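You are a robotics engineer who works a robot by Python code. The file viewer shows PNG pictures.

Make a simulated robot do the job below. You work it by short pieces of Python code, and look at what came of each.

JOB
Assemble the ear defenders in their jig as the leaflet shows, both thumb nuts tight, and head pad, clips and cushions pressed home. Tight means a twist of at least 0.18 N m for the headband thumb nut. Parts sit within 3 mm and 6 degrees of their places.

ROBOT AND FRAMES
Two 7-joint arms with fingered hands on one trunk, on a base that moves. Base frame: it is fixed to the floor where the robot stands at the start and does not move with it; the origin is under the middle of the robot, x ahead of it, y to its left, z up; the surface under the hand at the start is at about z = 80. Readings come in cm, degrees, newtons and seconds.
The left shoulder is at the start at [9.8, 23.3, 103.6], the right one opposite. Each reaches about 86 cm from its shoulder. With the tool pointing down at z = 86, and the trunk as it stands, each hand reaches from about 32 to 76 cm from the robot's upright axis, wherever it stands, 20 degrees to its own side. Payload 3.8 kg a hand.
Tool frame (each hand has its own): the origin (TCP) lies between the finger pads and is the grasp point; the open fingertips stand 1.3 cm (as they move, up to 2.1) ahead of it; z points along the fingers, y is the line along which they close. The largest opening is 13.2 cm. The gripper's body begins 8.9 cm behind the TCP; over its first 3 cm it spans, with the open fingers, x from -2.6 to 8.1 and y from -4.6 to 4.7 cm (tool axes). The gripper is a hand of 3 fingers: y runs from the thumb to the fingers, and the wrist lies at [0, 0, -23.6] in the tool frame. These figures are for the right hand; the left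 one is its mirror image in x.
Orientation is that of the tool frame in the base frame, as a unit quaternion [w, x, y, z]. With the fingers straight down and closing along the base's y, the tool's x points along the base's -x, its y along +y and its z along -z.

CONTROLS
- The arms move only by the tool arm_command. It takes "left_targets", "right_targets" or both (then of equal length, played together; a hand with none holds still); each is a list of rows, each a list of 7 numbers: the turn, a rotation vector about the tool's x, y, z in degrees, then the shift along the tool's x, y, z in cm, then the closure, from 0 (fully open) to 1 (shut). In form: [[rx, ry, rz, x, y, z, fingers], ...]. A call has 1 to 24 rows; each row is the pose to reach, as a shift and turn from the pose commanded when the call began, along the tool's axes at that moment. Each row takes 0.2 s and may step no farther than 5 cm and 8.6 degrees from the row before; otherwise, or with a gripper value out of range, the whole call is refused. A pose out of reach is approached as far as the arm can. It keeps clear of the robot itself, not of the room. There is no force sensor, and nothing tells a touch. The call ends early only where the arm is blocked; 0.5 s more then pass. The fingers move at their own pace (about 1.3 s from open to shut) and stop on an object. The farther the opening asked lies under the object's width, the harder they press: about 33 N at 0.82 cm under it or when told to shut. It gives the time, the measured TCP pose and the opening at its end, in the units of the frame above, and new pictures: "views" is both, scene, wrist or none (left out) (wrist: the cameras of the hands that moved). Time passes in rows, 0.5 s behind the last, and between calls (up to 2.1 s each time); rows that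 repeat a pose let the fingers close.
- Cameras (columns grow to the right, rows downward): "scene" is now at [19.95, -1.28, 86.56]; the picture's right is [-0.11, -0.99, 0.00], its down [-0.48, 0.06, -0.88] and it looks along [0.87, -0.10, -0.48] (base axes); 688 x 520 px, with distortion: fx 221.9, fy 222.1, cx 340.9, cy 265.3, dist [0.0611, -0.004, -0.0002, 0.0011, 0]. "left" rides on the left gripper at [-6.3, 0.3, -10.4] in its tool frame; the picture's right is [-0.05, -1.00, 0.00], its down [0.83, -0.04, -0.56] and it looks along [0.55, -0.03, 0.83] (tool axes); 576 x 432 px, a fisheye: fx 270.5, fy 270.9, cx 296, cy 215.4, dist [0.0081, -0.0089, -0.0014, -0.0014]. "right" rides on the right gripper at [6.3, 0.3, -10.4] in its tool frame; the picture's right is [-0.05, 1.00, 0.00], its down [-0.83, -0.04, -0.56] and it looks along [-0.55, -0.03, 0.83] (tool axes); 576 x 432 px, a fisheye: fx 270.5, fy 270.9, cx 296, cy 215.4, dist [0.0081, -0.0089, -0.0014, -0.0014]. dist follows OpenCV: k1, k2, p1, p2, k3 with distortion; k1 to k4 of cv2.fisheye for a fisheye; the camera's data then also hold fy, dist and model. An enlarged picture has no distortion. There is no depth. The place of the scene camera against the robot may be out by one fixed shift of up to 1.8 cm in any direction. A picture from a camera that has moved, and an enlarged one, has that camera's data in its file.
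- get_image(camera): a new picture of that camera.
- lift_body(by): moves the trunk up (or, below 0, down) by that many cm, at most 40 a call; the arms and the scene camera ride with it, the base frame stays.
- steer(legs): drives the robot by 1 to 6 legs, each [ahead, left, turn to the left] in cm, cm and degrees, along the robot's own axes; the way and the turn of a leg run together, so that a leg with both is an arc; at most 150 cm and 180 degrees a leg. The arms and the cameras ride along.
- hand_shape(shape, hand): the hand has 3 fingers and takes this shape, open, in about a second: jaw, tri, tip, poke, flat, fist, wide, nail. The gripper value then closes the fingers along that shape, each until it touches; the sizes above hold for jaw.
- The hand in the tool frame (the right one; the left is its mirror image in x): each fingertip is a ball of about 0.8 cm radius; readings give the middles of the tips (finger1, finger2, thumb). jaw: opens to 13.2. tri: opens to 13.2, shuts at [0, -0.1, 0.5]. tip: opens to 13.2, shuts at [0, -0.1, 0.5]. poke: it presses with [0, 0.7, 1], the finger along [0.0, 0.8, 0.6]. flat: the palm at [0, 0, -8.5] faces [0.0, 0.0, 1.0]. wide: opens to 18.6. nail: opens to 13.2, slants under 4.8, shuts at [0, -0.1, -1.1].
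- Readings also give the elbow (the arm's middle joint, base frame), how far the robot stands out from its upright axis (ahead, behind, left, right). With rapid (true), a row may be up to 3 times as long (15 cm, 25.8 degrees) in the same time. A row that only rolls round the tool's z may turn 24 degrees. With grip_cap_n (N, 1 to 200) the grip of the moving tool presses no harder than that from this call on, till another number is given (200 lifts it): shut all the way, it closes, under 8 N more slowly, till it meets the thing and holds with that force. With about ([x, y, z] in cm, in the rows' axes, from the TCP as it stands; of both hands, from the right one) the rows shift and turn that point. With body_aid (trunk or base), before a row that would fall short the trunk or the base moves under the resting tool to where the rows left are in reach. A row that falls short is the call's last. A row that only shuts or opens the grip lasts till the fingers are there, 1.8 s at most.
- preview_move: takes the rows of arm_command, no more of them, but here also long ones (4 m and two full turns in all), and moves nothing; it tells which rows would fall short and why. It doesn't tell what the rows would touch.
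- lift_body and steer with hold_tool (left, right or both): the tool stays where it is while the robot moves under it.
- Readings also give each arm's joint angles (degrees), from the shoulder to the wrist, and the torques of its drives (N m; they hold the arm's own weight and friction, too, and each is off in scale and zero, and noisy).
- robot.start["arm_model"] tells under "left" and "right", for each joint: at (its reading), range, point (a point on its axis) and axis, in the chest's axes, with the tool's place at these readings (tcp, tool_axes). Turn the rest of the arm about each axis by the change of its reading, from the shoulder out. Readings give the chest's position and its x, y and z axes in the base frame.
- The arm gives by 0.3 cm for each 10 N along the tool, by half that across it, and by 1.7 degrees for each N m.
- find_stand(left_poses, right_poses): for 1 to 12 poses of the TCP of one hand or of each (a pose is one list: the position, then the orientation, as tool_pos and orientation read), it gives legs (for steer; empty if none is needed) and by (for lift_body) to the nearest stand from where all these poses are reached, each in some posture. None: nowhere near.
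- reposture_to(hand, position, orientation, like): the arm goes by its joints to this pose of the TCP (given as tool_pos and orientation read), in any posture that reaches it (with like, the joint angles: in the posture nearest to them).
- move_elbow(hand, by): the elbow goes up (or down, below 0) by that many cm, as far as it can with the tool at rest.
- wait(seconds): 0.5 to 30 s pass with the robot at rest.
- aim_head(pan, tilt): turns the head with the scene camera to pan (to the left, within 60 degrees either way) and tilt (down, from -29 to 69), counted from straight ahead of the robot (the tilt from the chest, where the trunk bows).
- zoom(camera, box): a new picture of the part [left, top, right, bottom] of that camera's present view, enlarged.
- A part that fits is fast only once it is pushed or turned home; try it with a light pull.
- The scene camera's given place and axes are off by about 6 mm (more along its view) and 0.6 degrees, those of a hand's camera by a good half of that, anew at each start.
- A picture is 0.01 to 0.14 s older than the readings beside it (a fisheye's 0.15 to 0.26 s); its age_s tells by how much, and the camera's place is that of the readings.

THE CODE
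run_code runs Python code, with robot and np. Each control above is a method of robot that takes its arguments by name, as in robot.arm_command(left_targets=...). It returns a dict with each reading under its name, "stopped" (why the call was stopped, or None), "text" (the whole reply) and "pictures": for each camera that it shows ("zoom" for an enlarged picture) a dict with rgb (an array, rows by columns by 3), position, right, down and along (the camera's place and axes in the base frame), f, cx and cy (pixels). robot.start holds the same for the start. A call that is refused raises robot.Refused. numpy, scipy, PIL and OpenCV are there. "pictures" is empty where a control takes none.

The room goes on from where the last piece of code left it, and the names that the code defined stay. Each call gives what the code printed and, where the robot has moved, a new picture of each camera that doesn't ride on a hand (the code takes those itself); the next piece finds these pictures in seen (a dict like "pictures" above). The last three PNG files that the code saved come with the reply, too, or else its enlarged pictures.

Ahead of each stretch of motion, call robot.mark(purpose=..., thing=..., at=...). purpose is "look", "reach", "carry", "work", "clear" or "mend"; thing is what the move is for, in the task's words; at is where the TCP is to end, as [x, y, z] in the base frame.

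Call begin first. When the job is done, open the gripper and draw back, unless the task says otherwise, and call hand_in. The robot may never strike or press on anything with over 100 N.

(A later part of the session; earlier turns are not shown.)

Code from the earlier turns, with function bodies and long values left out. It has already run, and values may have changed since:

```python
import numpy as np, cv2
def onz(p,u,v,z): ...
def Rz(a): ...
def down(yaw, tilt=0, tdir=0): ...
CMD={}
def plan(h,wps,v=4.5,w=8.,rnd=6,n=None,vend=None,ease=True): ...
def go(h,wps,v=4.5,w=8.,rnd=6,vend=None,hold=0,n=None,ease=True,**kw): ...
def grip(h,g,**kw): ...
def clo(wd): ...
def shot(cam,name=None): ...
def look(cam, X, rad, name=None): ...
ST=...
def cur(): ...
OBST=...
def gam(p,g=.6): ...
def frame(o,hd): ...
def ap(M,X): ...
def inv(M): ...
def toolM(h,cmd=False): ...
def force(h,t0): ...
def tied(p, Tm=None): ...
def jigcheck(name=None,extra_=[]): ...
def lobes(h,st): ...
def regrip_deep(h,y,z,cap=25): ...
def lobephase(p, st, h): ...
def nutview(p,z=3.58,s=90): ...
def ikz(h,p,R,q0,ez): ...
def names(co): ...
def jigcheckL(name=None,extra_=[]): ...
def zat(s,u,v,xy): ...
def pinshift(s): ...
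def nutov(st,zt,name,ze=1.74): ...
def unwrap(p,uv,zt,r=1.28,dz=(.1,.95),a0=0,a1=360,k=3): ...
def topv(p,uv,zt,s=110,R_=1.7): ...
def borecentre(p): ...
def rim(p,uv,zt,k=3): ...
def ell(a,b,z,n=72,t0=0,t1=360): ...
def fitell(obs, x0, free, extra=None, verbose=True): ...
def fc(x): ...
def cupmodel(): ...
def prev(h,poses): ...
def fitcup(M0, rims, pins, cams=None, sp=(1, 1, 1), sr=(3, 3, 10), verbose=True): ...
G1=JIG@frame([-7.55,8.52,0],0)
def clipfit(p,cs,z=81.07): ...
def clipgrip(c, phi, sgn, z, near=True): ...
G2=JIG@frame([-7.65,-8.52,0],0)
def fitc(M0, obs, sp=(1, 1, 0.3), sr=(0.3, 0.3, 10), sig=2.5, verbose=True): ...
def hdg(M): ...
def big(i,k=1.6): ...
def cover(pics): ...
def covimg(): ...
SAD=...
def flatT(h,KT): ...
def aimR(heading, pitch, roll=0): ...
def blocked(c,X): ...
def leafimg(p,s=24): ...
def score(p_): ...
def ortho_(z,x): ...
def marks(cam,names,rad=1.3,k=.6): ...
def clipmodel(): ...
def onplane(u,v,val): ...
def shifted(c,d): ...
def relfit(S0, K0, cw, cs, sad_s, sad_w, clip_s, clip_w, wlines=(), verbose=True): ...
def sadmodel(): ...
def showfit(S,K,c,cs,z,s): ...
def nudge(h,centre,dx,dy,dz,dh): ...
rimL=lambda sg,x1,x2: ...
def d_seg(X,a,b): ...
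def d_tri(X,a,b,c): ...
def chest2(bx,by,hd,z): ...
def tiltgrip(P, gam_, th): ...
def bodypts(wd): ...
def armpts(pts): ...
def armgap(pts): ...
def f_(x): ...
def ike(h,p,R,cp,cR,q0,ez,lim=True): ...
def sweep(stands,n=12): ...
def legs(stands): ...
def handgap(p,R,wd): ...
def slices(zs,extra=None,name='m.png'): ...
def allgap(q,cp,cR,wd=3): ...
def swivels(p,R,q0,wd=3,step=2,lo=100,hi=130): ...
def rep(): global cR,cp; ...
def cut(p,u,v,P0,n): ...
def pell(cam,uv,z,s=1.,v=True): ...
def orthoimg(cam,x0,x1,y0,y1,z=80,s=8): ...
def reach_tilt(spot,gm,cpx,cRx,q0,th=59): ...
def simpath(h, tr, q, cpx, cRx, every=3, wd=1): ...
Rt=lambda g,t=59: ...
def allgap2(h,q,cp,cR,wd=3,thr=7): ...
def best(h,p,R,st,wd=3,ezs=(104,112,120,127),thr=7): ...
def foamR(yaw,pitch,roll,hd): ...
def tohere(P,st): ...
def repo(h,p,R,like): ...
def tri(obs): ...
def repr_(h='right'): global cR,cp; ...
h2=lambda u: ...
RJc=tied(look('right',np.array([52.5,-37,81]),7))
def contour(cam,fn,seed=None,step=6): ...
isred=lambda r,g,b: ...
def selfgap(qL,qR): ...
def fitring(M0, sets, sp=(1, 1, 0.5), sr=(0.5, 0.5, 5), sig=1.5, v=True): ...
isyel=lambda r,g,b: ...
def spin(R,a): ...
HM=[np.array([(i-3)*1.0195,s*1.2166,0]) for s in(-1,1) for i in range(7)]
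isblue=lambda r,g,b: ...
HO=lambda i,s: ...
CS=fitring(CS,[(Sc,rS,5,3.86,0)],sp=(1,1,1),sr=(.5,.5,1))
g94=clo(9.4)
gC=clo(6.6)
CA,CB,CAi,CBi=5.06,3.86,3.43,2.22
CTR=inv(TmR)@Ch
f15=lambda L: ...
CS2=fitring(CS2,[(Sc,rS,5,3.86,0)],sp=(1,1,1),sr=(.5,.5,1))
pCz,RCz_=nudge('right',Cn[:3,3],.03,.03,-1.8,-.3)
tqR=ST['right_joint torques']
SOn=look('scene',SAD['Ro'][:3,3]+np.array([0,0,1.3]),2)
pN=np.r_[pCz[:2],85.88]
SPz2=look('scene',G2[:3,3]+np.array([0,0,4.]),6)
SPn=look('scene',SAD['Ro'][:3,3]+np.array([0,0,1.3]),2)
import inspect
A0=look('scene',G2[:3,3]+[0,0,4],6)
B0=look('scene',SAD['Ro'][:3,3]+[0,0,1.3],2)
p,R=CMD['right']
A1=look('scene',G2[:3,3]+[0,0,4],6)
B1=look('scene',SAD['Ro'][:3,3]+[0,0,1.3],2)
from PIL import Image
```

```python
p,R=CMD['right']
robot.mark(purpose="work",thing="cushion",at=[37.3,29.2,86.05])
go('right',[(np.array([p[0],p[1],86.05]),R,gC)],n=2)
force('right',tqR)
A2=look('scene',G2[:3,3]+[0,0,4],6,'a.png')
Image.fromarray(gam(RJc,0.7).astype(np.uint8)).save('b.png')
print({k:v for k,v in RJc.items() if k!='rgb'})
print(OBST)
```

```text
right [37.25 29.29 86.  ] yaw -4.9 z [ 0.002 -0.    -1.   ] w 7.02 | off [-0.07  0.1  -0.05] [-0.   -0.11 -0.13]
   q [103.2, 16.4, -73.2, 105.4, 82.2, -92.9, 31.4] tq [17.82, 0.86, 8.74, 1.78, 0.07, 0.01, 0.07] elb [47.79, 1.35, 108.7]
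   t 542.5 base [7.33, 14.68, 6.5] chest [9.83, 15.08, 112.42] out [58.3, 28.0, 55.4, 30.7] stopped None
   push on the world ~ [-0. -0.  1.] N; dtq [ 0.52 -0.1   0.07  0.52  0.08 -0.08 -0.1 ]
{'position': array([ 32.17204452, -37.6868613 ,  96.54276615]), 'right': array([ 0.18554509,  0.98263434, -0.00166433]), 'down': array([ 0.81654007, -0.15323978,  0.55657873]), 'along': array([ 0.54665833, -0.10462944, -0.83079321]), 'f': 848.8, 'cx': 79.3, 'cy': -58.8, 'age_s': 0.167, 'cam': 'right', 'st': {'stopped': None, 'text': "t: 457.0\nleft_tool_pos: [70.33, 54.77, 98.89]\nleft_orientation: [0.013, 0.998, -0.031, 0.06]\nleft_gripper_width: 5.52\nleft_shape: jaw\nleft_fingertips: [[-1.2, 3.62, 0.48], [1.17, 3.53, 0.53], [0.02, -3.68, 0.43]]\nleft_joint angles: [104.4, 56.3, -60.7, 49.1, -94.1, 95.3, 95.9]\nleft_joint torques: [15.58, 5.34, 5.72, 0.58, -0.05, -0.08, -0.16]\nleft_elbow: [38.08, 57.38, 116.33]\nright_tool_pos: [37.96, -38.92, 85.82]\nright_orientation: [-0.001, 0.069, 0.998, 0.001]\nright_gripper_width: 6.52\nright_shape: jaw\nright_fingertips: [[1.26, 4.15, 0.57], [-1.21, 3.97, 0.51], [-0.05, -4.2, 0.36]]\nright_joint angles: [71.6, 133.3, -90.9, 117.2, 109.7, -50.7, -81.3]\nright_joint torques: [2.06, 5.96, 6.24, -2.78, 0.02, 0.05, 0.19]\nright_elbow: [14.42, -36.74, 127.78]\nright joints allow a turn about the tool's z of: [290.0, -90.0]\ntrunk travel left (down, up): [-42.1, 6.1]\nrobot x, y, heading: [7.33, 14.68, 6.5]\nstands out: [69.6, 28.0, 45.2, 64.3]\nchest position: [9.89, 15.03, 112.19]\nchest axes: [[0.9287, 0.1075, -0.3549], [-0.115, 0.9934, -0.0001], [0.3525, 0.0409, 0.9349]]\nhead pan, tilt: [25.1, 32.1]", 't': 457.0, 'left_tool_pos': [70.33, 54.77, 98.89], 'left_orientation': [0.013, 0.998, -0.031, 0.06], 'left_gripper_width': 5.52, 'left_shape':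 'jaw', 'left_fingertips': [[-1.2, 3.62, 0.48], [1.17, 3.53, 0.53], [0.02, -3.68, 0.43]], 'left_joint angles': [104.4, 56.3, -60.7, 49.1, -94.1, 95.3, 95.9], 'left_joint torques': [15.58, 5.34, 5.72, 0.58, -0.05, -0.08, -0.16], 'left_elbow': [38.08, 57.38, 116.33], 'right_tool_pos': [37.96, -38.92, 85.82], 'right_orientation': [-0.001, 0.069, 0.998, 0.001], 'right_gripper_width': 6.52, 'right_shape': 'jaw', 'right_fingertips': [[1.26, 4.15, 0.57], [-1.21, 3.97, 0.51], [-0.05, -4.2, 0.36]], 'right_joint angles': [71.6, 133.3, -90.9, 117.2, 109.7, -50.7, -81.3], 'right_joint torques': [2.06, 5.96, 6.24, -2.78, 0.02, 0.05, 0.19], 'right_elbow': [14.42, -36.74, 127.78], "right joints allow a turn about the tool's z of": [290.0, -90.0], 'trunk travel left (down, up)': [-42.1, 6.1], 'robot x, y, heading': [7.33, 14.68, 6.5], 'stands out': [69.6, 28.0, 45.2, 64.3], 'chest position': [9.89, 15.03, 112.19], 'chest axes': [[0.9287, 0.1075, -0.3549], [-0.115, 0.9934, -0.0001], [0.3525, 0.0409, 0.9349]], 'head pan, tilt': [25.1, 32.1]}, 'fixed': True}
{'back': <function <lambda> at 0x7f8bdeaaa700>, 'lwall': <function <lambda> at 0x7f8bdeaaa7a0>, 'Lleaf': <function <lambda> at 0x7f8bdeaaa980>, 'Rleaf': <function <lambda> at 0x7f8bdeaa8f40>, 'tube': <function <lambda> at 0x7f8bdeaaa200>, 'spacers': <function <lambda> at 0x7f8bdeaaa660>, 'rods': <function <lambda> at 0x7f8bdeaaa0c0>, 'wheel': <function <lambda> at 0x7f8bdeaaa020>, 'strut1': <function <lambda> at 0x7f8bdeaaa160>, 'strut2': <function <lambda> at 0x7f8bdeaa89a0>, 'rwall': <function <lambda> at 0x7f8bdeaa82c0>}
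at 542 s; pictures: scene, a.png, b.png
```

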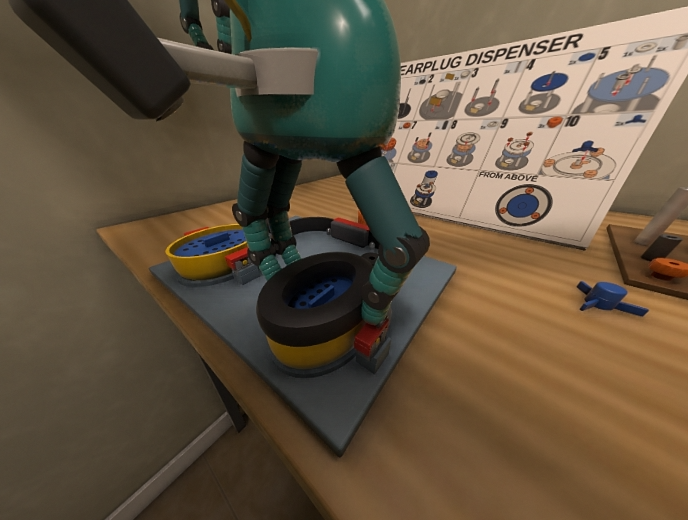

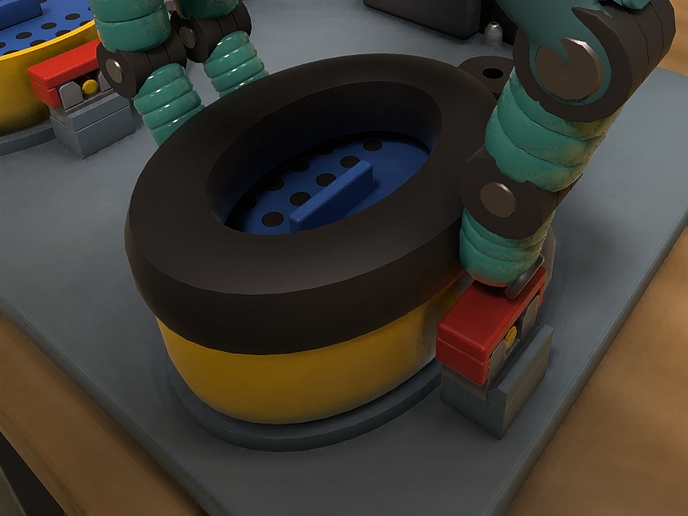

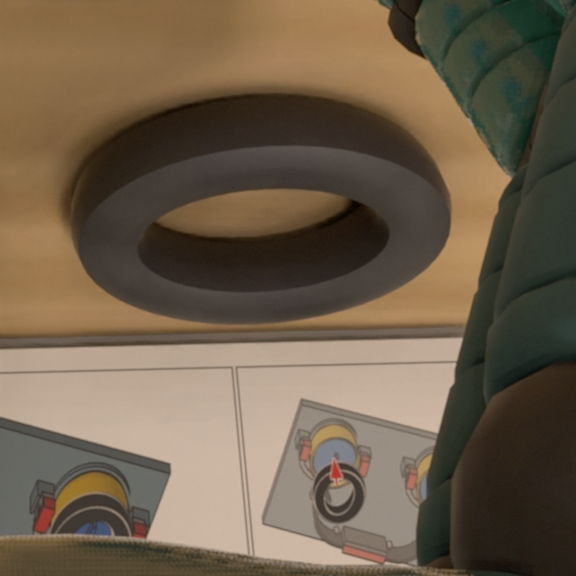

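```python
P=RJc
for uv in [(0,349),(150,345),(300,341),(460,337)]:
    print('foot top edge',np.round(onz(P,uv[0],uv[1],80.2),2))
for uv in [(0,338),(150,333),(300,329),(460,326)]:
    print('foot bottom',np.round(onz(P,uv[0],uv[1],80.0),2))
outer=[(78,250),(88,212),(120,184),(170,162),(230,148),(280,146),(340,152),(400,171),(438,197),(451,222),(440,255),(400,287),(340,311),(250,323),(170,316),(110,291)]
inner=[(139,250),(155,220),(200,199),(260,189),(320,191),(365,205),(389,236),(372,262),(320,285),(250,292),(190,285),(152,268)]
print(pell(P,outer,81.8)); print(pell(P,inner,81.8))
import dis
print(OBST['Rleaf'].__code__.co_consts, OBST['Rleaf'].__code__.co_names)
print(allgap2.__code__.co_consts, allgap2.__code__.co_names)
```

```text
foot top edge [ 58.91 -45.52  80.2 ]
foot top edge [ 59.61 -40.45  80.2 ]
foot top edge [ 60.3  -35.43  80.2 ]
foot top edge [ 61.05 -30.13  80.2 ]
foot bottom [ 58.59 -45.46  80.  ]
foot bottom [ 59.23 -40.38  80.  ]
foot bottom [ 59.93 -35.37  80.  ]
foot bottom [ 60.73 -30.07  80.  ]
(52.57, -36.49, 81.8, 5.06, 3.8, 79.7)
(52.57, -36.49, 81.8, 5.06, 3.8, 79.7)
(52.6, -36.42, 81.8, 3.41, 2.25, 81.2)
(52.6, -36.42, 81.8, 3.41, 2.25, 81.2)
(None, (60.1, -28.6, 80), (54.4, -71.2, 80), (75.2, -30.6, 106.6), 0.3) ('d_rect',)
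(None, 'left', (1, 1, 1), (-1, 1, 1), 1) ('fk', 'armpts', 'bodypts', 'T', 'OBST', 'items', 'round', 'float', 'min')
at 542 s; pictures: none, as the robot has not moved
```

```python
print(cur())
cp,cR=cur()
p,R=CMD['right']
RK=down(-100)
pK=np.array([52.58,-36.45,81.75])
W=[(p,R,g94),(p+[0,0,5],R,g94),(np.array([45,8,97.]),down(-25),g94),(np.array([48,-14,100.]),down(-60),g94),(np.array([49.5,-33,99.5]),down(-92),g94),(pK+[-0.3,0,9],RK,g94),(pK+[0,0,4.3],RK,g94),(pK,RK,g94)]
tr=plan('right',W[1:],v=4.5)
print(len(tr))
simpath('right',tr,ST['right_joint angles'],cp,cR,every=2,wd=9.4)
```

```text
(array([  9.83,  15.08, 112.42]), array([[ 9.297e-01, -1.150e-01,  3.499e-01],
       [ 1.076e-01,  9.934e-01,  4.060e-02],
       [-3.522e-01, -1.000e-04,  9.359e-01]]))
21
[37. 29. 88.] [105.  17. -71. 106.  85. -95.  31.] elb [ 48.   1. 110.] err 0.0 {}
[40. 23. 93.] [105.  29. -65. 115.  91. -98.  36.] elb [ 49.  -5. 112.] err 0.0 {}
[42. 15. 95.] [ 102.   44.  -60.  124.   96. -100.   37.] elb [ 49. -14. 113.] err 0.0 {}
[45.  7. 97.] [  98.   61.  -55.  128.  101. -100.   34.] elb [ 46. -23. 115.] err 0.0 {}
[46. -2. 98.] [ 93.  79. -50. 131. 105. -98.  33.] elb [ 40. -31. 117.] err 0.0 {}
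[ 48. -11. 100.] [ 87.  97. -48. 128. 108. -94.  28.] elb [ 32. -36. 120.] err 0.0 {}
[ 48. -20. 100.] [ 82. 112. -52. 122. 111. -89.  22.] elb [ 24. -38. 123.] err 0.0 {'rods': 6.7}
[ 49. -29. 100.] [ 79. 119. -58. 111. 112. -85.  18.] elb [ 21. -38. 125.] err 0.0 {'rods': 5.4}
[ 51. -35.  95.] [ 74. 117. -65. 101. 110. -77.  18.] elb [ 22. -38. 124.] err 0.0 {'rods': 7.0}
[ 53. -36.  86.] [ 69. 110. -71.  97. 107. -66.  19.] elb [ 25. -38. 121.] err 0.0 {'Rleaf': 2.3, 'tube': 6.1, 'strut1': 3.8}
[ 53. -36.  82.] [ 66. 107. -73.  95. 105. -60.  20.] elb [ 26. -38. 119.] err 0.0 {'Rleaf': -0.1, 'tube': 5.6, 'strut1': 2.1}
at 542 s; pictures: none, as the robot has not moved
```

```python
g90=clo(9.0)
p,R=CMD['right']
robot.mark(purpose="clear",thing="cushion",at=[37.3,29.2,91])
grip('right',g90)
print(ST['right_gripper_width'],ST['right_fingertips'])
pH=pK+RK@np.array([0,-0.22,0])+[0,0,4.6]
robot.mark(purpose="reach",thing="second cushion",at=[round(float(v),1) for v in pH])
W=[(p+[0,0,5.5],R,g90),(np.array([45,8,97.]),down(-25),g90),(np.array([48,-14,100.]),down(-60),g90),(np.array([49.5,-33,99.5]),down(-92),g90),(pH+[-0.5,0,4.5],RK,g90),(pH,RK,g90)]
go('right',W,v=4.5,hold=2)
RL0=shot('right','a.png')
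RL0z=look('right',np.array([54,-36.45,81.8]),8,'b.png')
SQ=look('scene',G2[:3,3]+[0,0,4],7,'c.png')
```

```text
right [37.24 29.28 86.01] yaw -4.9 z [ 0.002 -0.    -1.   ] w 8.8 | off [-0.08  0.09 -0.04] [-0.   -0.11 -0.13]
   q [103.2, 16.4, -73.2, 105.4, 82.2, -92.9, 31.4] tq [18.12, 0.14, 8.44, 1.43, 0.06, 0.05, 0.11] elb [47.92, 1.34, 108.86]
   t 543.8 base [7.33, 14.68, 6.5] chest [9.82, 15.07, 112.42] out [58.3, 28.0, 55.4, 30.7] stopped None
8.8 [[1.18, 5.29, 0.49], [-1.24, 5.26, 0.51], [0.0, -5.44, 0.38]]
right [ 52.24 -36.24  86.4 ] yaw -100.0 z [-0.001  0.004 -1.   ] w 8.8 | off [-0.12  0.17  0.05] [0.25 0.06 0.02]
   q [62.7, 111.4, -64.8, 97.5, 107.9, -65.8, 19.6] tq [8.07, 9.61, 7.45, -1.88, 0.0, 0.17, 0.18] elb [24.72, -38.2, 121.42]
   t 548.3 base [7.33, 14.68, 6.5] chest [10.05, 15.0, 112.18] out [58.3, 28.0, 55.4, 62.7] stopped None
at 548 s; pictures: scene, a.png, b.png, c.png
```

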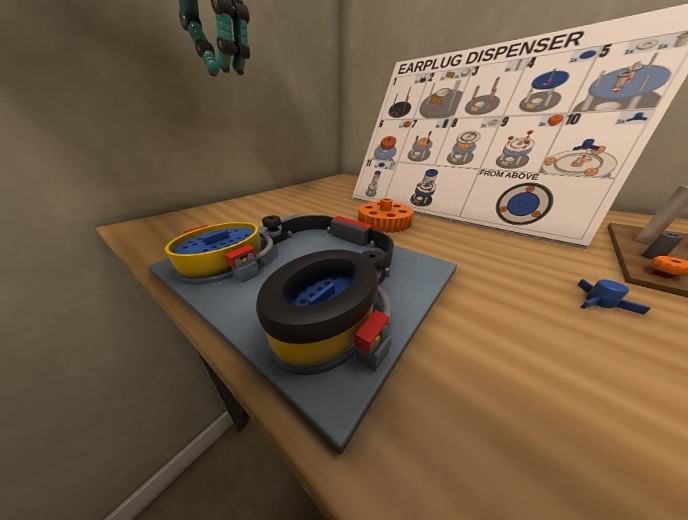

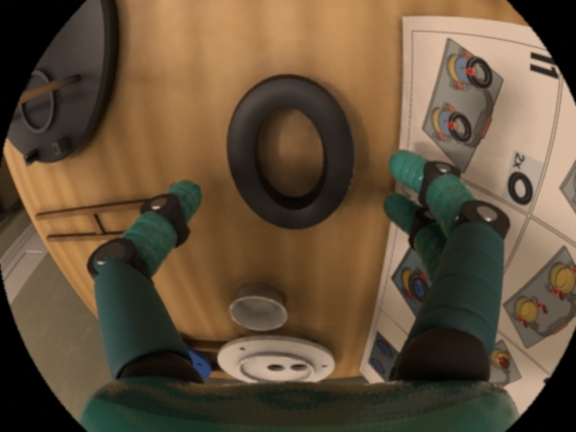

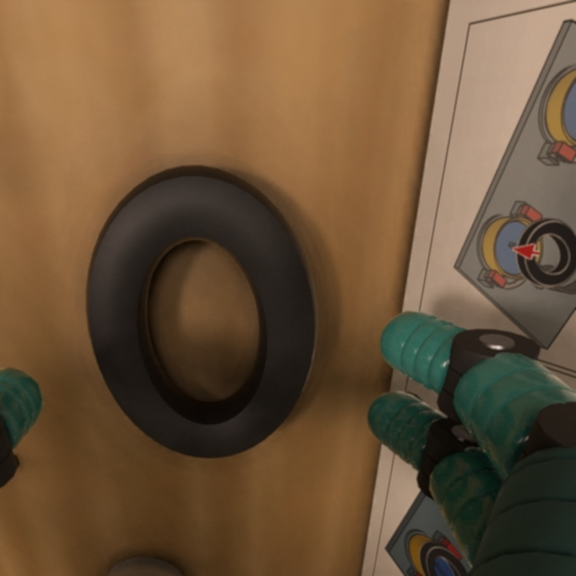

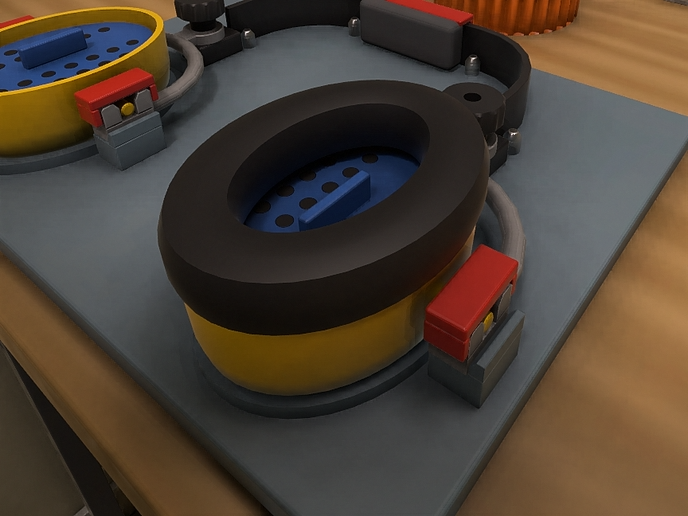

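```python
RL1=tied(look('right',np.array([52.6,-36.45,81.8]),6))
Image.fromarray(gam(RL1,0.55).astype(np.uint8)).resize((1152,1152),Image.BICUBIC).save('a.png')
T0=tied(RL0z)
for uv in [(450,0),(426,150),(402,300),(383,430),(359,570)]:
    X=onz(T0,uv[0],uv[1],80.0); print(np.round(X,2), np.round(RK.T@(X-CMD['right'][0]),2))
print(CA,CB,CAi,CBi)
```

```text
[ 60.84 -29.4   80.  ] [8.37 7.13 6.35]
[ 60.32 -32.84  80.  ] [4.9  7.21 6.35]
[ 59.6  -37.51  80.  ] [0.17 7.32 6.35]
[ 58.81 -43.2   80.  ] [-5.57  7.52  6.35]
[ 57.35 -52.24  80.  ] [-14.72   7.66   6.35]
5.06 3.86 3.43 2.22
at 548 s; pictures: a.png
```

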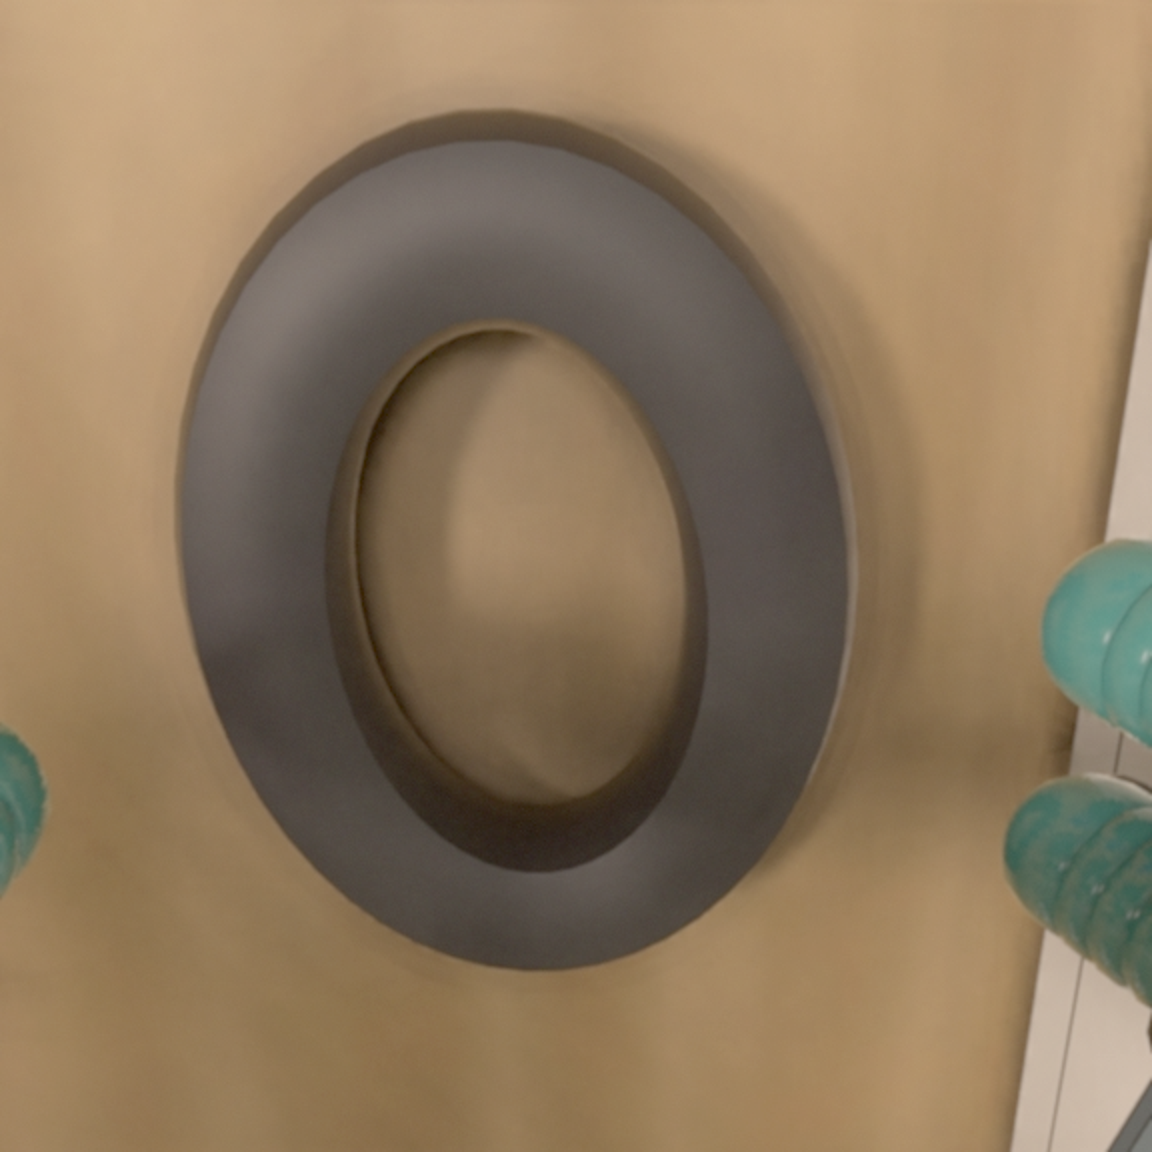

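```python
outer=np.array([(490,140),(400,158),(320,203),(250,283),(205,375),(183,480),(187,570),(215,700),(270,810),(350,897),(450,955),(540,970),(630,953),(720,900),(790,820),(835,710),(848,590),(840,480),(805,375),(745,278),(660,195),(570,152)])/2
inner=np.array([(495,320),(440,333),(385,380),(345,455),(326,550),(332,650),(362,740),(410,810),(470,856),(535,872),(600,856),(660,805),(697,720),(708,620),(692,510),(655,420),(600,355),(550,327)])/2
print(pell(RL1,outer,81.8)); print(pell(RL1,inner,81.8))
M0=frame(np.array([52.58,-36.45,81.8]),80)
CK2=fitring(M0,[(RL1,outer,CA,CB,0),(RL1,inner,CAi,CBi,0)],sp=(1,1,0.5),sr=(0.5,0.5,10))
print(CK2)
print(CTR)
```

```text
(52.31, -36.76, 81.8, 5.04, 3.84, 83.9)
(52.31, -36.76, 81.8, 5.04, 3.84, 83.9)
(52.29, -36.78, 81.8, 3.43, 2.23, 82.4)
(52.29, -36.78, 81.8, 3.43, 2.23, 82.4)
ring [ 52.29 -36.78  81.76] hd 83.1 tilt [-0.2 -0.1] +- [0.01 0.01 0.04 0.51 0.4  0.54] rms 0.9
[[ 1.20483400e-01 -9.92711348e-01 -2.81598306e-03  5.22938447e+01]
 [ 9.92714452e-01  1.20486605e-01 -9.96973143e-04 -3.67803350e+01]
 [ 1.32899479e-03 -2.67534836e-03  9.99995538e-01  8.17631559e+01]
 [ 0.00000000e+00  0.00000000e+00  0.00000000e+00  1.00000000e+00]]
[[-0.99931727 -0.03665243  0.00464665 -0.0139015 ]
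 [-0.03671593  0.99922187 -0.01440831  0.0352269 ]
 [-0.00411493 -0.01456908 -0.9998854  -0.05970218]
 [ 0.          0.          0.          1.        ]]
at 548 s; pictures: none, as the robot has not moved
```

```python
RK=down(83.1-180)
pK=np.array([52.29,-36.78,81.88])+RK@np.array([0,-0.15,0])
robot.mark(purpose="reach",thing="second cushion",at=[round(float(v),1) for v in pK])
go('right',[(pK+[0,0,2.2],RK,g90),(pK,RK,g90)],v=2.0,hold=1)
tqK=np.array(ST['right_joint torques'])
RM0=shot('right','a.png')
grip('right',gC,grip_cap_n=12)
print(ST['right_gripper_width'],ST['right_fingertips'])
RM1=shot('right','b.png')
```

```text
right [ 52.   -36.62  81.99] yaw -97.2 z [ 0.  0. -1.] w 8.8 | off [-0.14  0.14  0.11] [ 0.    0.   -0.32]
   q [59.3, 108.1, -67.1, 96.1, 106.0, -60.1, 16.8] tq [7.97, 9.17, 7.05, -2.36, 0.01, 0.11, 0.16] elb [26.11, -38.44, 119.62]
   t 549.6 base [7.33, 14.68, 6.5] chest [10.06, 14.99, 112.18] out [58.3, 28.0, 55.4, 63.0] stopped None
right [ 52.   -36.62  82.03] yaw -97.2 z [ 0.  0. -1.] w 7.19 | off [-0.14  0.14  0.15] [ 0.    0.   -0.32]
   q [59.3, 108.1, -67.1, 96.1, 106.0, -60.2, 16.8] tq [8.75, 10.06, 7.43, -1.62, 0.2, 0.04, 0.12] elb [26.11, -38.44, 119.62]
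   t 551.1 base [7.33, 14.68, 6.5] chest [10.06, 14.99, 112.18] out [58.3, 28.0, 55.4, 63.0] stopped None
7.19 [[1.19, 4.33, 0.51], [-1.16, 4.24, 0.5], [-0.01, -4.69, 0.43]]
at 551 s; pictures: scene, a.png, b.png
```

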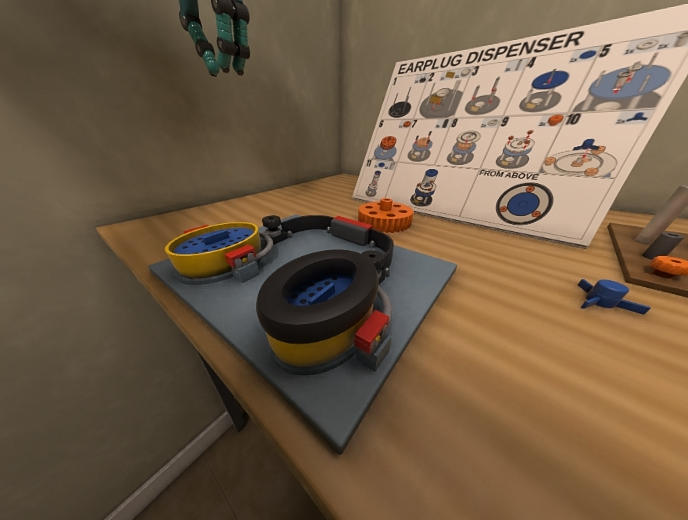

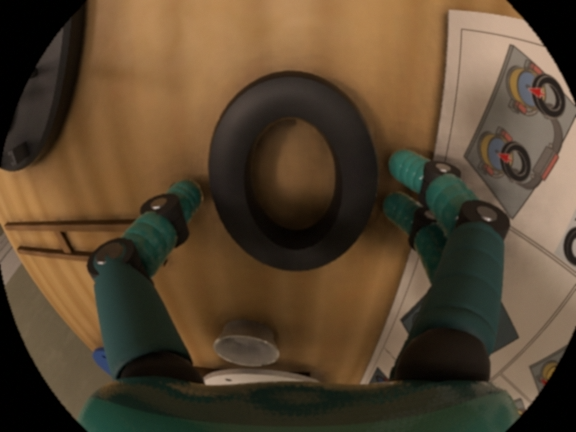

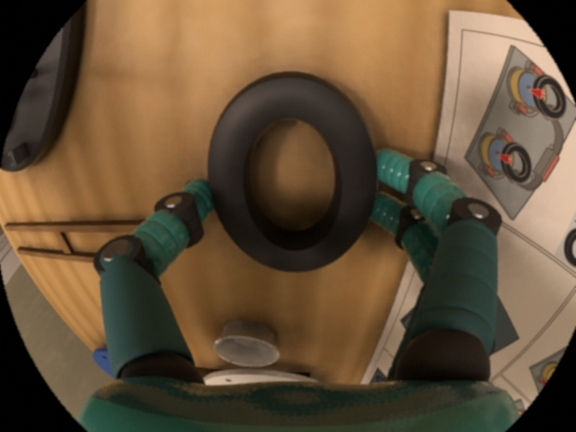

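```python
p,R=CMD['right']
RLc=down(-6.6)
pL=np.array([39.45,46.08,88.25])
WK=[(p+[-0.3,0,7],R,gC),(np.array([50,-33,99.5]),down(-90),gC),(np.array([48.5,-14,100.]),down(-62),gC),(np.array([46,8,98.]),down(-35),gC),(np.array([42,32,95.]),down(-14),gC),(pL+[0.2,-0.8,3.5],RLc,gC),(pL,RLc,gC)]
tr=plan('right',WK,v=4.3)
print(len(tr))
cp,cR=cur()
r=simpath('right',tr,ST['right_joint angles'],cp,cR,every=2,wd=7.2)
print(r)
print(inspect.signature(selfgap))
```

```text
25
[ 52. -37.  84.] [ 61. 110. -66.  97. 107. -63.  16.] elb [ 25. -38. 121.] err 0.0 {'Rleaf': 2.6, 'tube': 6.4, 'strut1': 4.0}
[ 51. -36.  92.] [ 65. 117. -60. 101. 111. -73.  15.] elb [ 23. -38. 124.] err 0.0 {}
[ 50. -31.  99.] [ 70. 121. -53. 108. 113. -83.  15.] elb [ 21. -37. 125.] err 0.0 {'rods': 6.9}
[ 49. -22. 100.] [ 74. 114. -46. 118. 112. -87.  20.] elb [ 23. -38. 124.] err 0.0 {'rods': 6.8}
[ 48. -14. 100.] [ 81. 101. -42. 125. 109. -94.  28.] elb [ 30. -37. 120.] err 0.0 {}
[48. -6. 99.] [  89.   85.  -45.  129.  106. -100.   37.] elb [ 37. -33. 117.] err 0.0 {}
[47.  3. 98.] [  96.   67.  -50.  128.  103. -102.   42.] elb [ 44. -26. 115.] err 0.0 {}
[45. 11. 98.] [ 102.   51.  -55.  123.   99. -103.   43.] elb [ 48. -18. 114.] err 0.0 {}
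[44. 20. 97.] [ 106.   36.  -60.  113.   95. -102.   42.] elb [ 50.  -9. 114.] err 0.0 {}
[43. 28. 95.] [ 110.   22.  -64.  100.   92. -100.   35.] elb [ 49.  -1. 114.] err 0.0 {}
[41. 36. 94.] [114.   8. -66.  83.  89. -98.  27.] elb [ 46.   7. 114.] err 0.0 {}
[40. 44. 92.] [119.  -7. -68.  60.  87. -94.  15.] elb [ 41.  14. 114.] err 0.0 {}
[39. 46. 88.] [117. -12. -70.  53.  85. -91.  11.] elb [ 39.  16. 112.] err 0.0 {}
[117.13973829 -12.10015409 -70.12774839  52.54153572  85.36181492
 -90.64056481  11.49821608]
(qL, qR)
at 551 s; pictures: none, as the robot has not moved
```

```python
print(selfgap(ST['left_joint angles'],r))
robot.mark(purpose="carry",thing="second cushion",at=[39.5,46.1,88.3])
go('right',WK,v=4.3,hold=2)
print(ST['right_gripper_width'],ST['right_fingertips'])
tqL=np.array(ST['right_joint torques'])
RN0=shot('right','a.png')
RN1=tied(look('right',CMD['right'][0]+[0,0,-1],6))
Image.fromarray(gam(RN1,0.55).astype(np.uint8)).resize((1152,1152),Image.BICUBIC).save('b.png')
SR0=look('scene',G1[:3,3]+[0,0,5],7,'c.png')
```

```text
9.6
right [39.34 46.2  88.37] yaw -6.7 z [ 0.006  0.004 -1.   ] w 7.14 | off [-0.11  0.12  0.12] [ 0.21 -0.36 -0.05]
   q [117.9, -11.8, -71.9, 52.7, 87.2, -89.2, 11.6] tq [17.4, 3.22, 6.45, 0.86, -0.02, 0.11, 0.16] elb [39.11, 16.45, 112.33]
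   t 557.2 base [7.33, 14.68, 6.5] chest [9.93, 15.01, 112.42] out [58.3, 28.0, 55.4, 32.1] stopped None
7.14 [[1.24, 4.27, 0.47], [-1.16, 4.24, 0.5], [-0.01, -4.69, 0.43]]
at 557 s; pictures: scene, a.png, b.png, c.png
```

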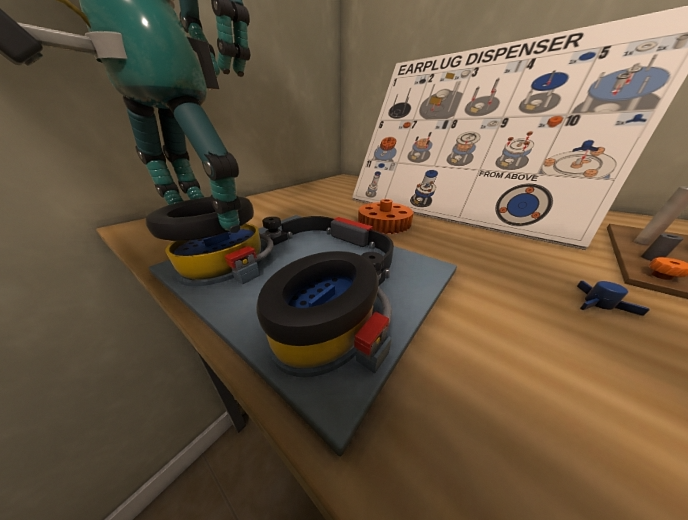

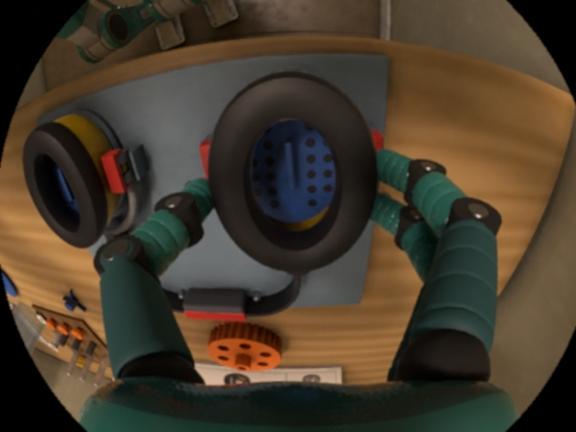

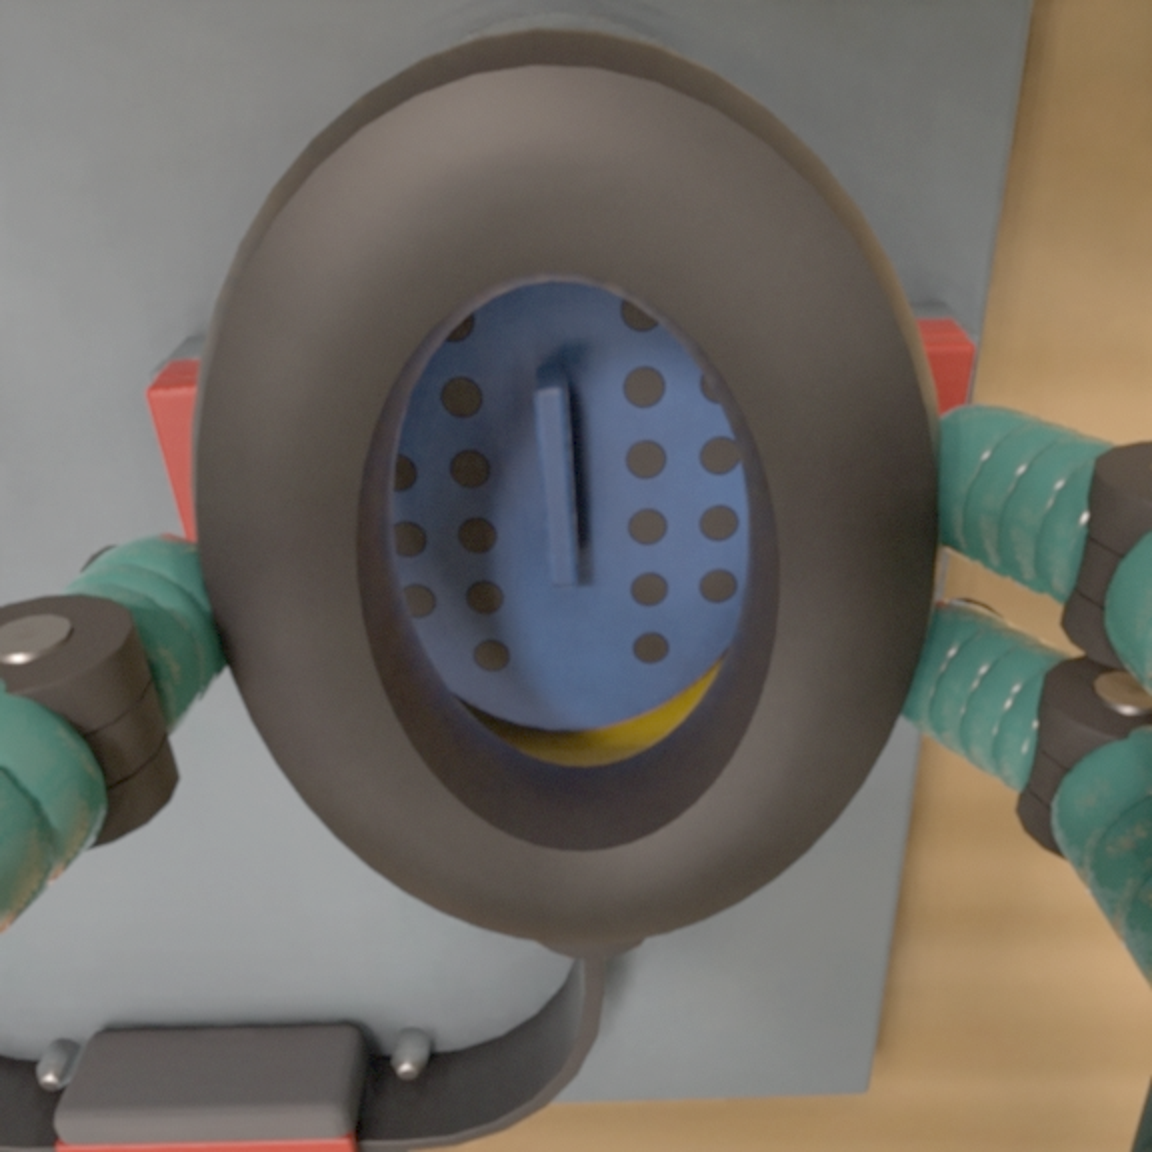

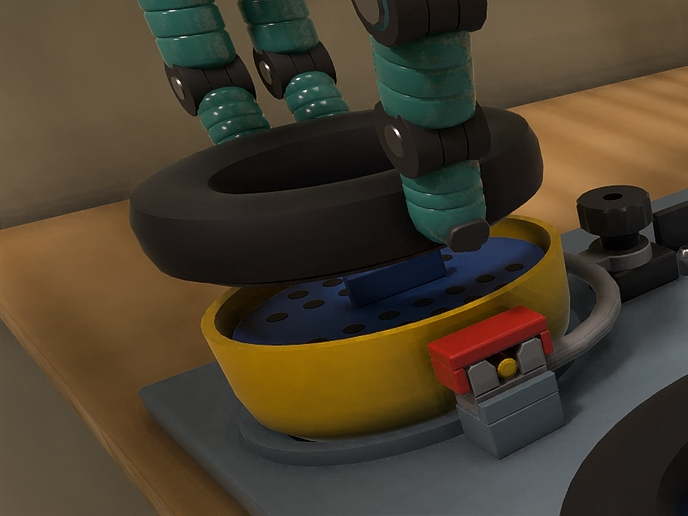

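```python
print(np.round(HM,2))
outer=np.array([(560,64),(480,77),(400,110),(330,165),(265,240),(222,330),(203,430),(200,520),(215,620),(262,740),(330,835),(420,905),(520,938),(660,932),(760,880),(850,790),(905,690),(935,570),(937,470),(915,345),(865,245),(790,162),(710,105),(630,72)])/2
inner=np.array([(553,275),(495,288),(440,330),(395,385),(365,470),(358,560),(370,660),(405,745),(455,805),(520,840),(580,851),(650,835),(710,785),(755,710),(777,620),(778,530),(755,440),(715,365),(660,310),(605,283)])/2
p,R=CMD['right']
M0=frame(p+[0,0,0.05],-6.6)
CK3=fitring(M0,[(RN1,outer,CA,CB,0),(RN1,inner,CAi,CBi,0)],sp=(1,1,0.5),sr=(2,2,10))
CTR2=inv(toolM('right',True))@CK3
print(np.round(CTR2,3))
holes=np.array([(461,397),(469,468),(476,535),(484,597),(491,655),(644,387),(646,459),(648,527),(649,589),(651,648),(406,539),(720,455),(718,522),(717,585),(417,601)])/2
Ml=frame(np.array([39.45,46.08,83.82]),-6.6)
for uv in holes:
    X=onz(RN1,uv[0],uv[1],83.82); print(np.round(ap(inv(Ml),X),2))
```

```text
[[-3.06 -1.22  0.  ]
 [-2.04 -1.22  0.  ]
 [-1.02 -1.22  0.  ]
 [ 0.   -1.22  0.  ]
 [ 1.02 -1.22  0.  ]
 [ 2.04 -1.22  0.  ]
 [ 3.06 -1.22  0.  ]
 [-3.06  1.22  0.  ]
 [-2.04  1.22  0.  ]
 [-1.02  1.22  0.  ]
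 [ 0.    1.22  0.  ]
 [ 1.02  1.22  0.  ]
 [ 2.04  1.22  0.  ]
 [ 3.06  1.22  0.  ]]
ring [39.44 46.24 88.23] hd -8.1 tilt [0.4 0.2] +- [0.01 0.02 0.03 1.05 0.44 0.77] rms 1.2
[[-1.    -0.026 -0.004  0.023]
 [-0.026  1.    -0.006  0.155]
 [ 0.004 -0.006 -1.     0.017]
 [ 0.     0.     0.     1.   ]]
[-0.87 -1.3   0.  ]
[ 0.15 -1.3   0.  ]
[ 1.18 -1.3   0.  ]
[ 2.2  -1.28  0.  ]
[ 3.22 -1.27  0.  ]
[-0.89  1.17  0.  ]
[0.13 1.18 0.  ]
[1.17 1.19 0.  ]
[2.18 1.19 0.  ]
[3.21 1.21 0.  ]
[ 1.19 -2.33  0.  ]
[0.12 2.21 0.  ]
[1.13 2.2  0.  ]
[2.16 2.2  0.  ]
[ 2.22 -2.3   0.  ]
at 557 s; pictures: none, as the robot has not moved
```

```python
XH=np.array([(-1.02,-1.22,0),(0,-1.22,0),(1.02,-1.22,0),(2.04,-1.22,0),(3.06,-1.22,0),(-1.02,1.22,0),(0,1.22,0),(1.02,1.22,0),(2.04,1.22,0),(3.06,1.22,0)])
for spz in (0.05,0.3,1.0):
    GL=fitc(Ml,[(RN1,X,uv) for X,uv in zip(XH,holes[:10])],sp=(1,1,spz),sr=(0.3,0.3,10),sig=0.7)
    print(np.round(GL[:3,3],2), np.round(ap(inv(GL),CK3[:3,3]),2))
print(np.round(CS,3)); print(np.round(CS2,3))
SR1=look('scene',G1[:3,3]+[0,0,5.3],6)
Image.fromarray(gam(SR1,0.5).astype(np.uint8)).resize((1376,1040),Image.BICUBIC).save('a.png')
```

```text
fit [ 0.11 -0.06  0.07 -0.   -0.03  0.45] +- [0.02 0.01 0.04 0.28 0.27 0.21] res [0.4 0.5 0.8 0.4 0.3 0.4 0.5 0.7 0.3 0.6] -> [39.56 46.01 83.89] hd -6.2
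[39.56 46.01 83.89] [-0.13  0.21  4.34]
fit [ 0.08 -0.05  0.15  0.    0.13  0.45] +- [0.03 0.01 0.06 0.28 0.28 0.2 ] res [0.4 0.2 0.6 0.3 0.4 0.3 0.2 0.5 0.3 0.4] -> [39.52 46.02 83.97] hd -6.2
[39.52 46.02 83.97] [-0.11  0.21  4.26]
fit [ 0.07 -0.05  0.16  0.    0.14  0.45] +- [0.03 0.01 0.06 0.28 0.28 0.2 ] res [0.4 0.2 0.6 0.3 0.4 0.3 0.2 0.4 0.3 0.4] -> [39.52 46.02 83.98] hd -6.2
[39.52 46.02 83.98] [-0.11  0.21  4.25]
[[ 9.9300e-01  1.1800e-01 -9.0000e-03  3.9175e+01]
 [-1.1800e-01  9.9300e-01  1.4000e-02  4.6094e+01]
 [ 1.1000e-02 -1.3000e-02  1.0000e+00  8.4627e+01]
 [ 0.0000e+00  0.0000e+00  0.0000e+00  1.0000e+00]]
[[ 9.9200e-01  1.2500e-01 -1.0000e-02  3.7006e+01]
 [-1.2500e-01  9.9200e-01  1.0000e-02  2.9071e+01]
 [ 1.1000e-02 -9.0000e-03  1.0000e+00  8.4598e+01]
 [ 0.0000e+00  0.0000e+00  0.0000e+00  1.0000e+00]]
at 557 s; pictures: a.png
```

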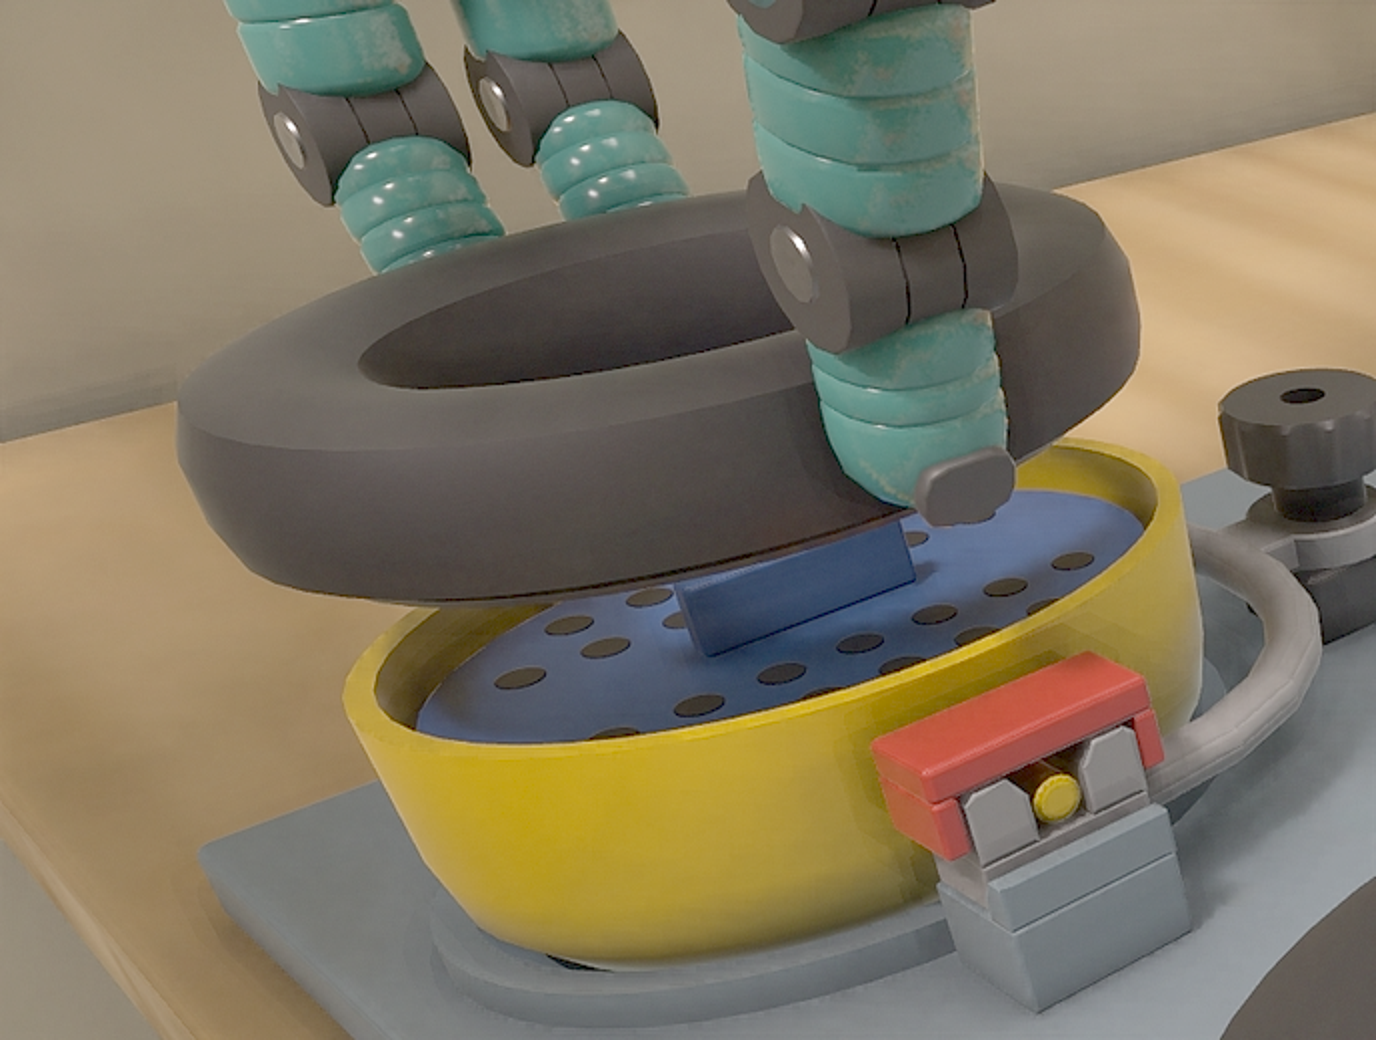

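```python
rim=np.array([(343,703),(352,668),(385,630),(360,731),(410,749),(480,756),(560,754),(660,744),(760,724),(860,697),(960,660),(1050,618),(1120,572),(1165,528),(1180,495),(1170,468),(1130,447),(1075,438)])/2
CSn=fitring(CS,[(SR1,rim,5.0,3.86,0)],sp=(0.5,0.5,0.1),sr=(1,1,5))
cre=np.array([(178,412),(200,432),(260,445),(350,450),(450,448),(560,440),(680,424),(780,405),(1030,322),(1090,287),(1118,258)])/2
cin=np.array([(358,362),(385,335),(470,300),(580,272),(700,254),(745,250)])/2
M0=CSn.copy(); M0[:3,3]+=[0,0,3.6]
CKs=fitring(M0,[(SR1,cre,CA,CB,0),(SR1,cin,CAi,CBi,0)],sp=(0.5,0.5,0.3),sr=(1,1,3))
print(np.round(ap(inv(CSn),CKs[:3,3]),2), np.round(CKs[:3,3]-CSn[:3,3],2))
XS=np.array([(-3.06,1.22,0),(-2.04,1.22,0),(-2.04,-1.22,0),(-1.02,-1.22,0),(0,-1.22,0),(1.02,-1.22,0),(2.04,-1.22,0),(3.06,-1.22,0)])
uvS=np.array([(520,678),(605,648),(699,706),(781,674),(859,643),(934,615),(1005,588),(1072,561)])/2
Mg=CSn.copy(); Mg[:3,3]+=[0,0,-0.75]
GSn=fitc(Mg,[(SR1,X,uv) for X,uv in zip(XS,uvS)],sp=(0.5,0.5,0.2),sr=(1,1,5),sig=0.7)
print(np.round(GSn[:3,3]-CSn[:3,3],2))
```

```text
ring [40.02 47.28 85.22] hd -7.7 tilt [ 0.7 -0.3] +- [0.07 0.26 0.11 0.43 0.63 4.05] rms 0.6
ring [39.89 47.47 88.71] hd -9.6 tilt [1.  1.6] +- [0.06 0.23 0.08 0.35 0.57 3.2 ] rms 1.2
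[-0.09  0.17  3.49] [-0.12  0.19  3.49]
fit [0.09 0.28 0.   0.55 0.48 1.8 ] +- [0.02 0.07 0.03 0.43 0.28 0.36] res [0.2 0.1 0.2 0.1 0.4 0.1 0.3 0.2] -> [40.15 47.55 84.47] hd -5.9
[ 0.13  0.27 -0.75]
at 557 s; pictures: none, as the robot has not moved
```

```python
Mt=frame(np.array([39.52,46.03,86.75]),-6.5)
# keep the tool upright: only yaw and position
p,R=CMD['right']
R2=Rz(1.6)@R
p2=Mt[:3,3]-R2@CTR2[:3,3]
print(p,p2)
robot.mark(purpose="carry",thing="second cushion",at=[round(float(v),1) for v in p2])
go('right',[(p2+[0,0,0.7],R2,gC),(p2,R2,gC)],n=3,hold=2)
force('right',tqL)
RO1=tied(look('right',CMD['right'][0]+[0,0,-1],6))
Image.fromarray(gam(RO1,0.55).astype(np.uint8)).resize((1152,1152),Image.BICUBIC).save('b.png')
SS1=look('scene',G1[:3,3]+[0,0,5.3],6)
Image.fromarray(gam(SS1,0.5).astype(np.uint8)).resize((1376,1040),Image.BICUBIC).save('a.png')
```

```text
[39.45 46.08 88.25] [39.52988353 45.87355363 86.76719555]
right [39.38 45.97 86.78] yaw -5.4 z [ 0.002  0.004 -1.   ] w 7.14 | off [-0.15  0.1   0.01] [ 0.22 -0.12 -0.39]
   q [116.1, -11.8, -73.0, 53.4, 86.2, -88.1, 10.6] tq [17.15, 2.81, 6.75, 0.91, 0.04, 0.12, 0.12] elb [39.19, 16.0, 111.51]
   t 558.3 base [7.33, 14.68, 6.5] chest [9.95, 15.0, 112.41] out [58.3, 28.0, 55.4, 32.2] stopped None
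   push on the world ~ [-0.  0.  0.] N; dtq [-0.25 -0.41  0.3   0.05  0.06  0.01 -0.04]
at 558 s; pictures: scene, b.png, a.png
```

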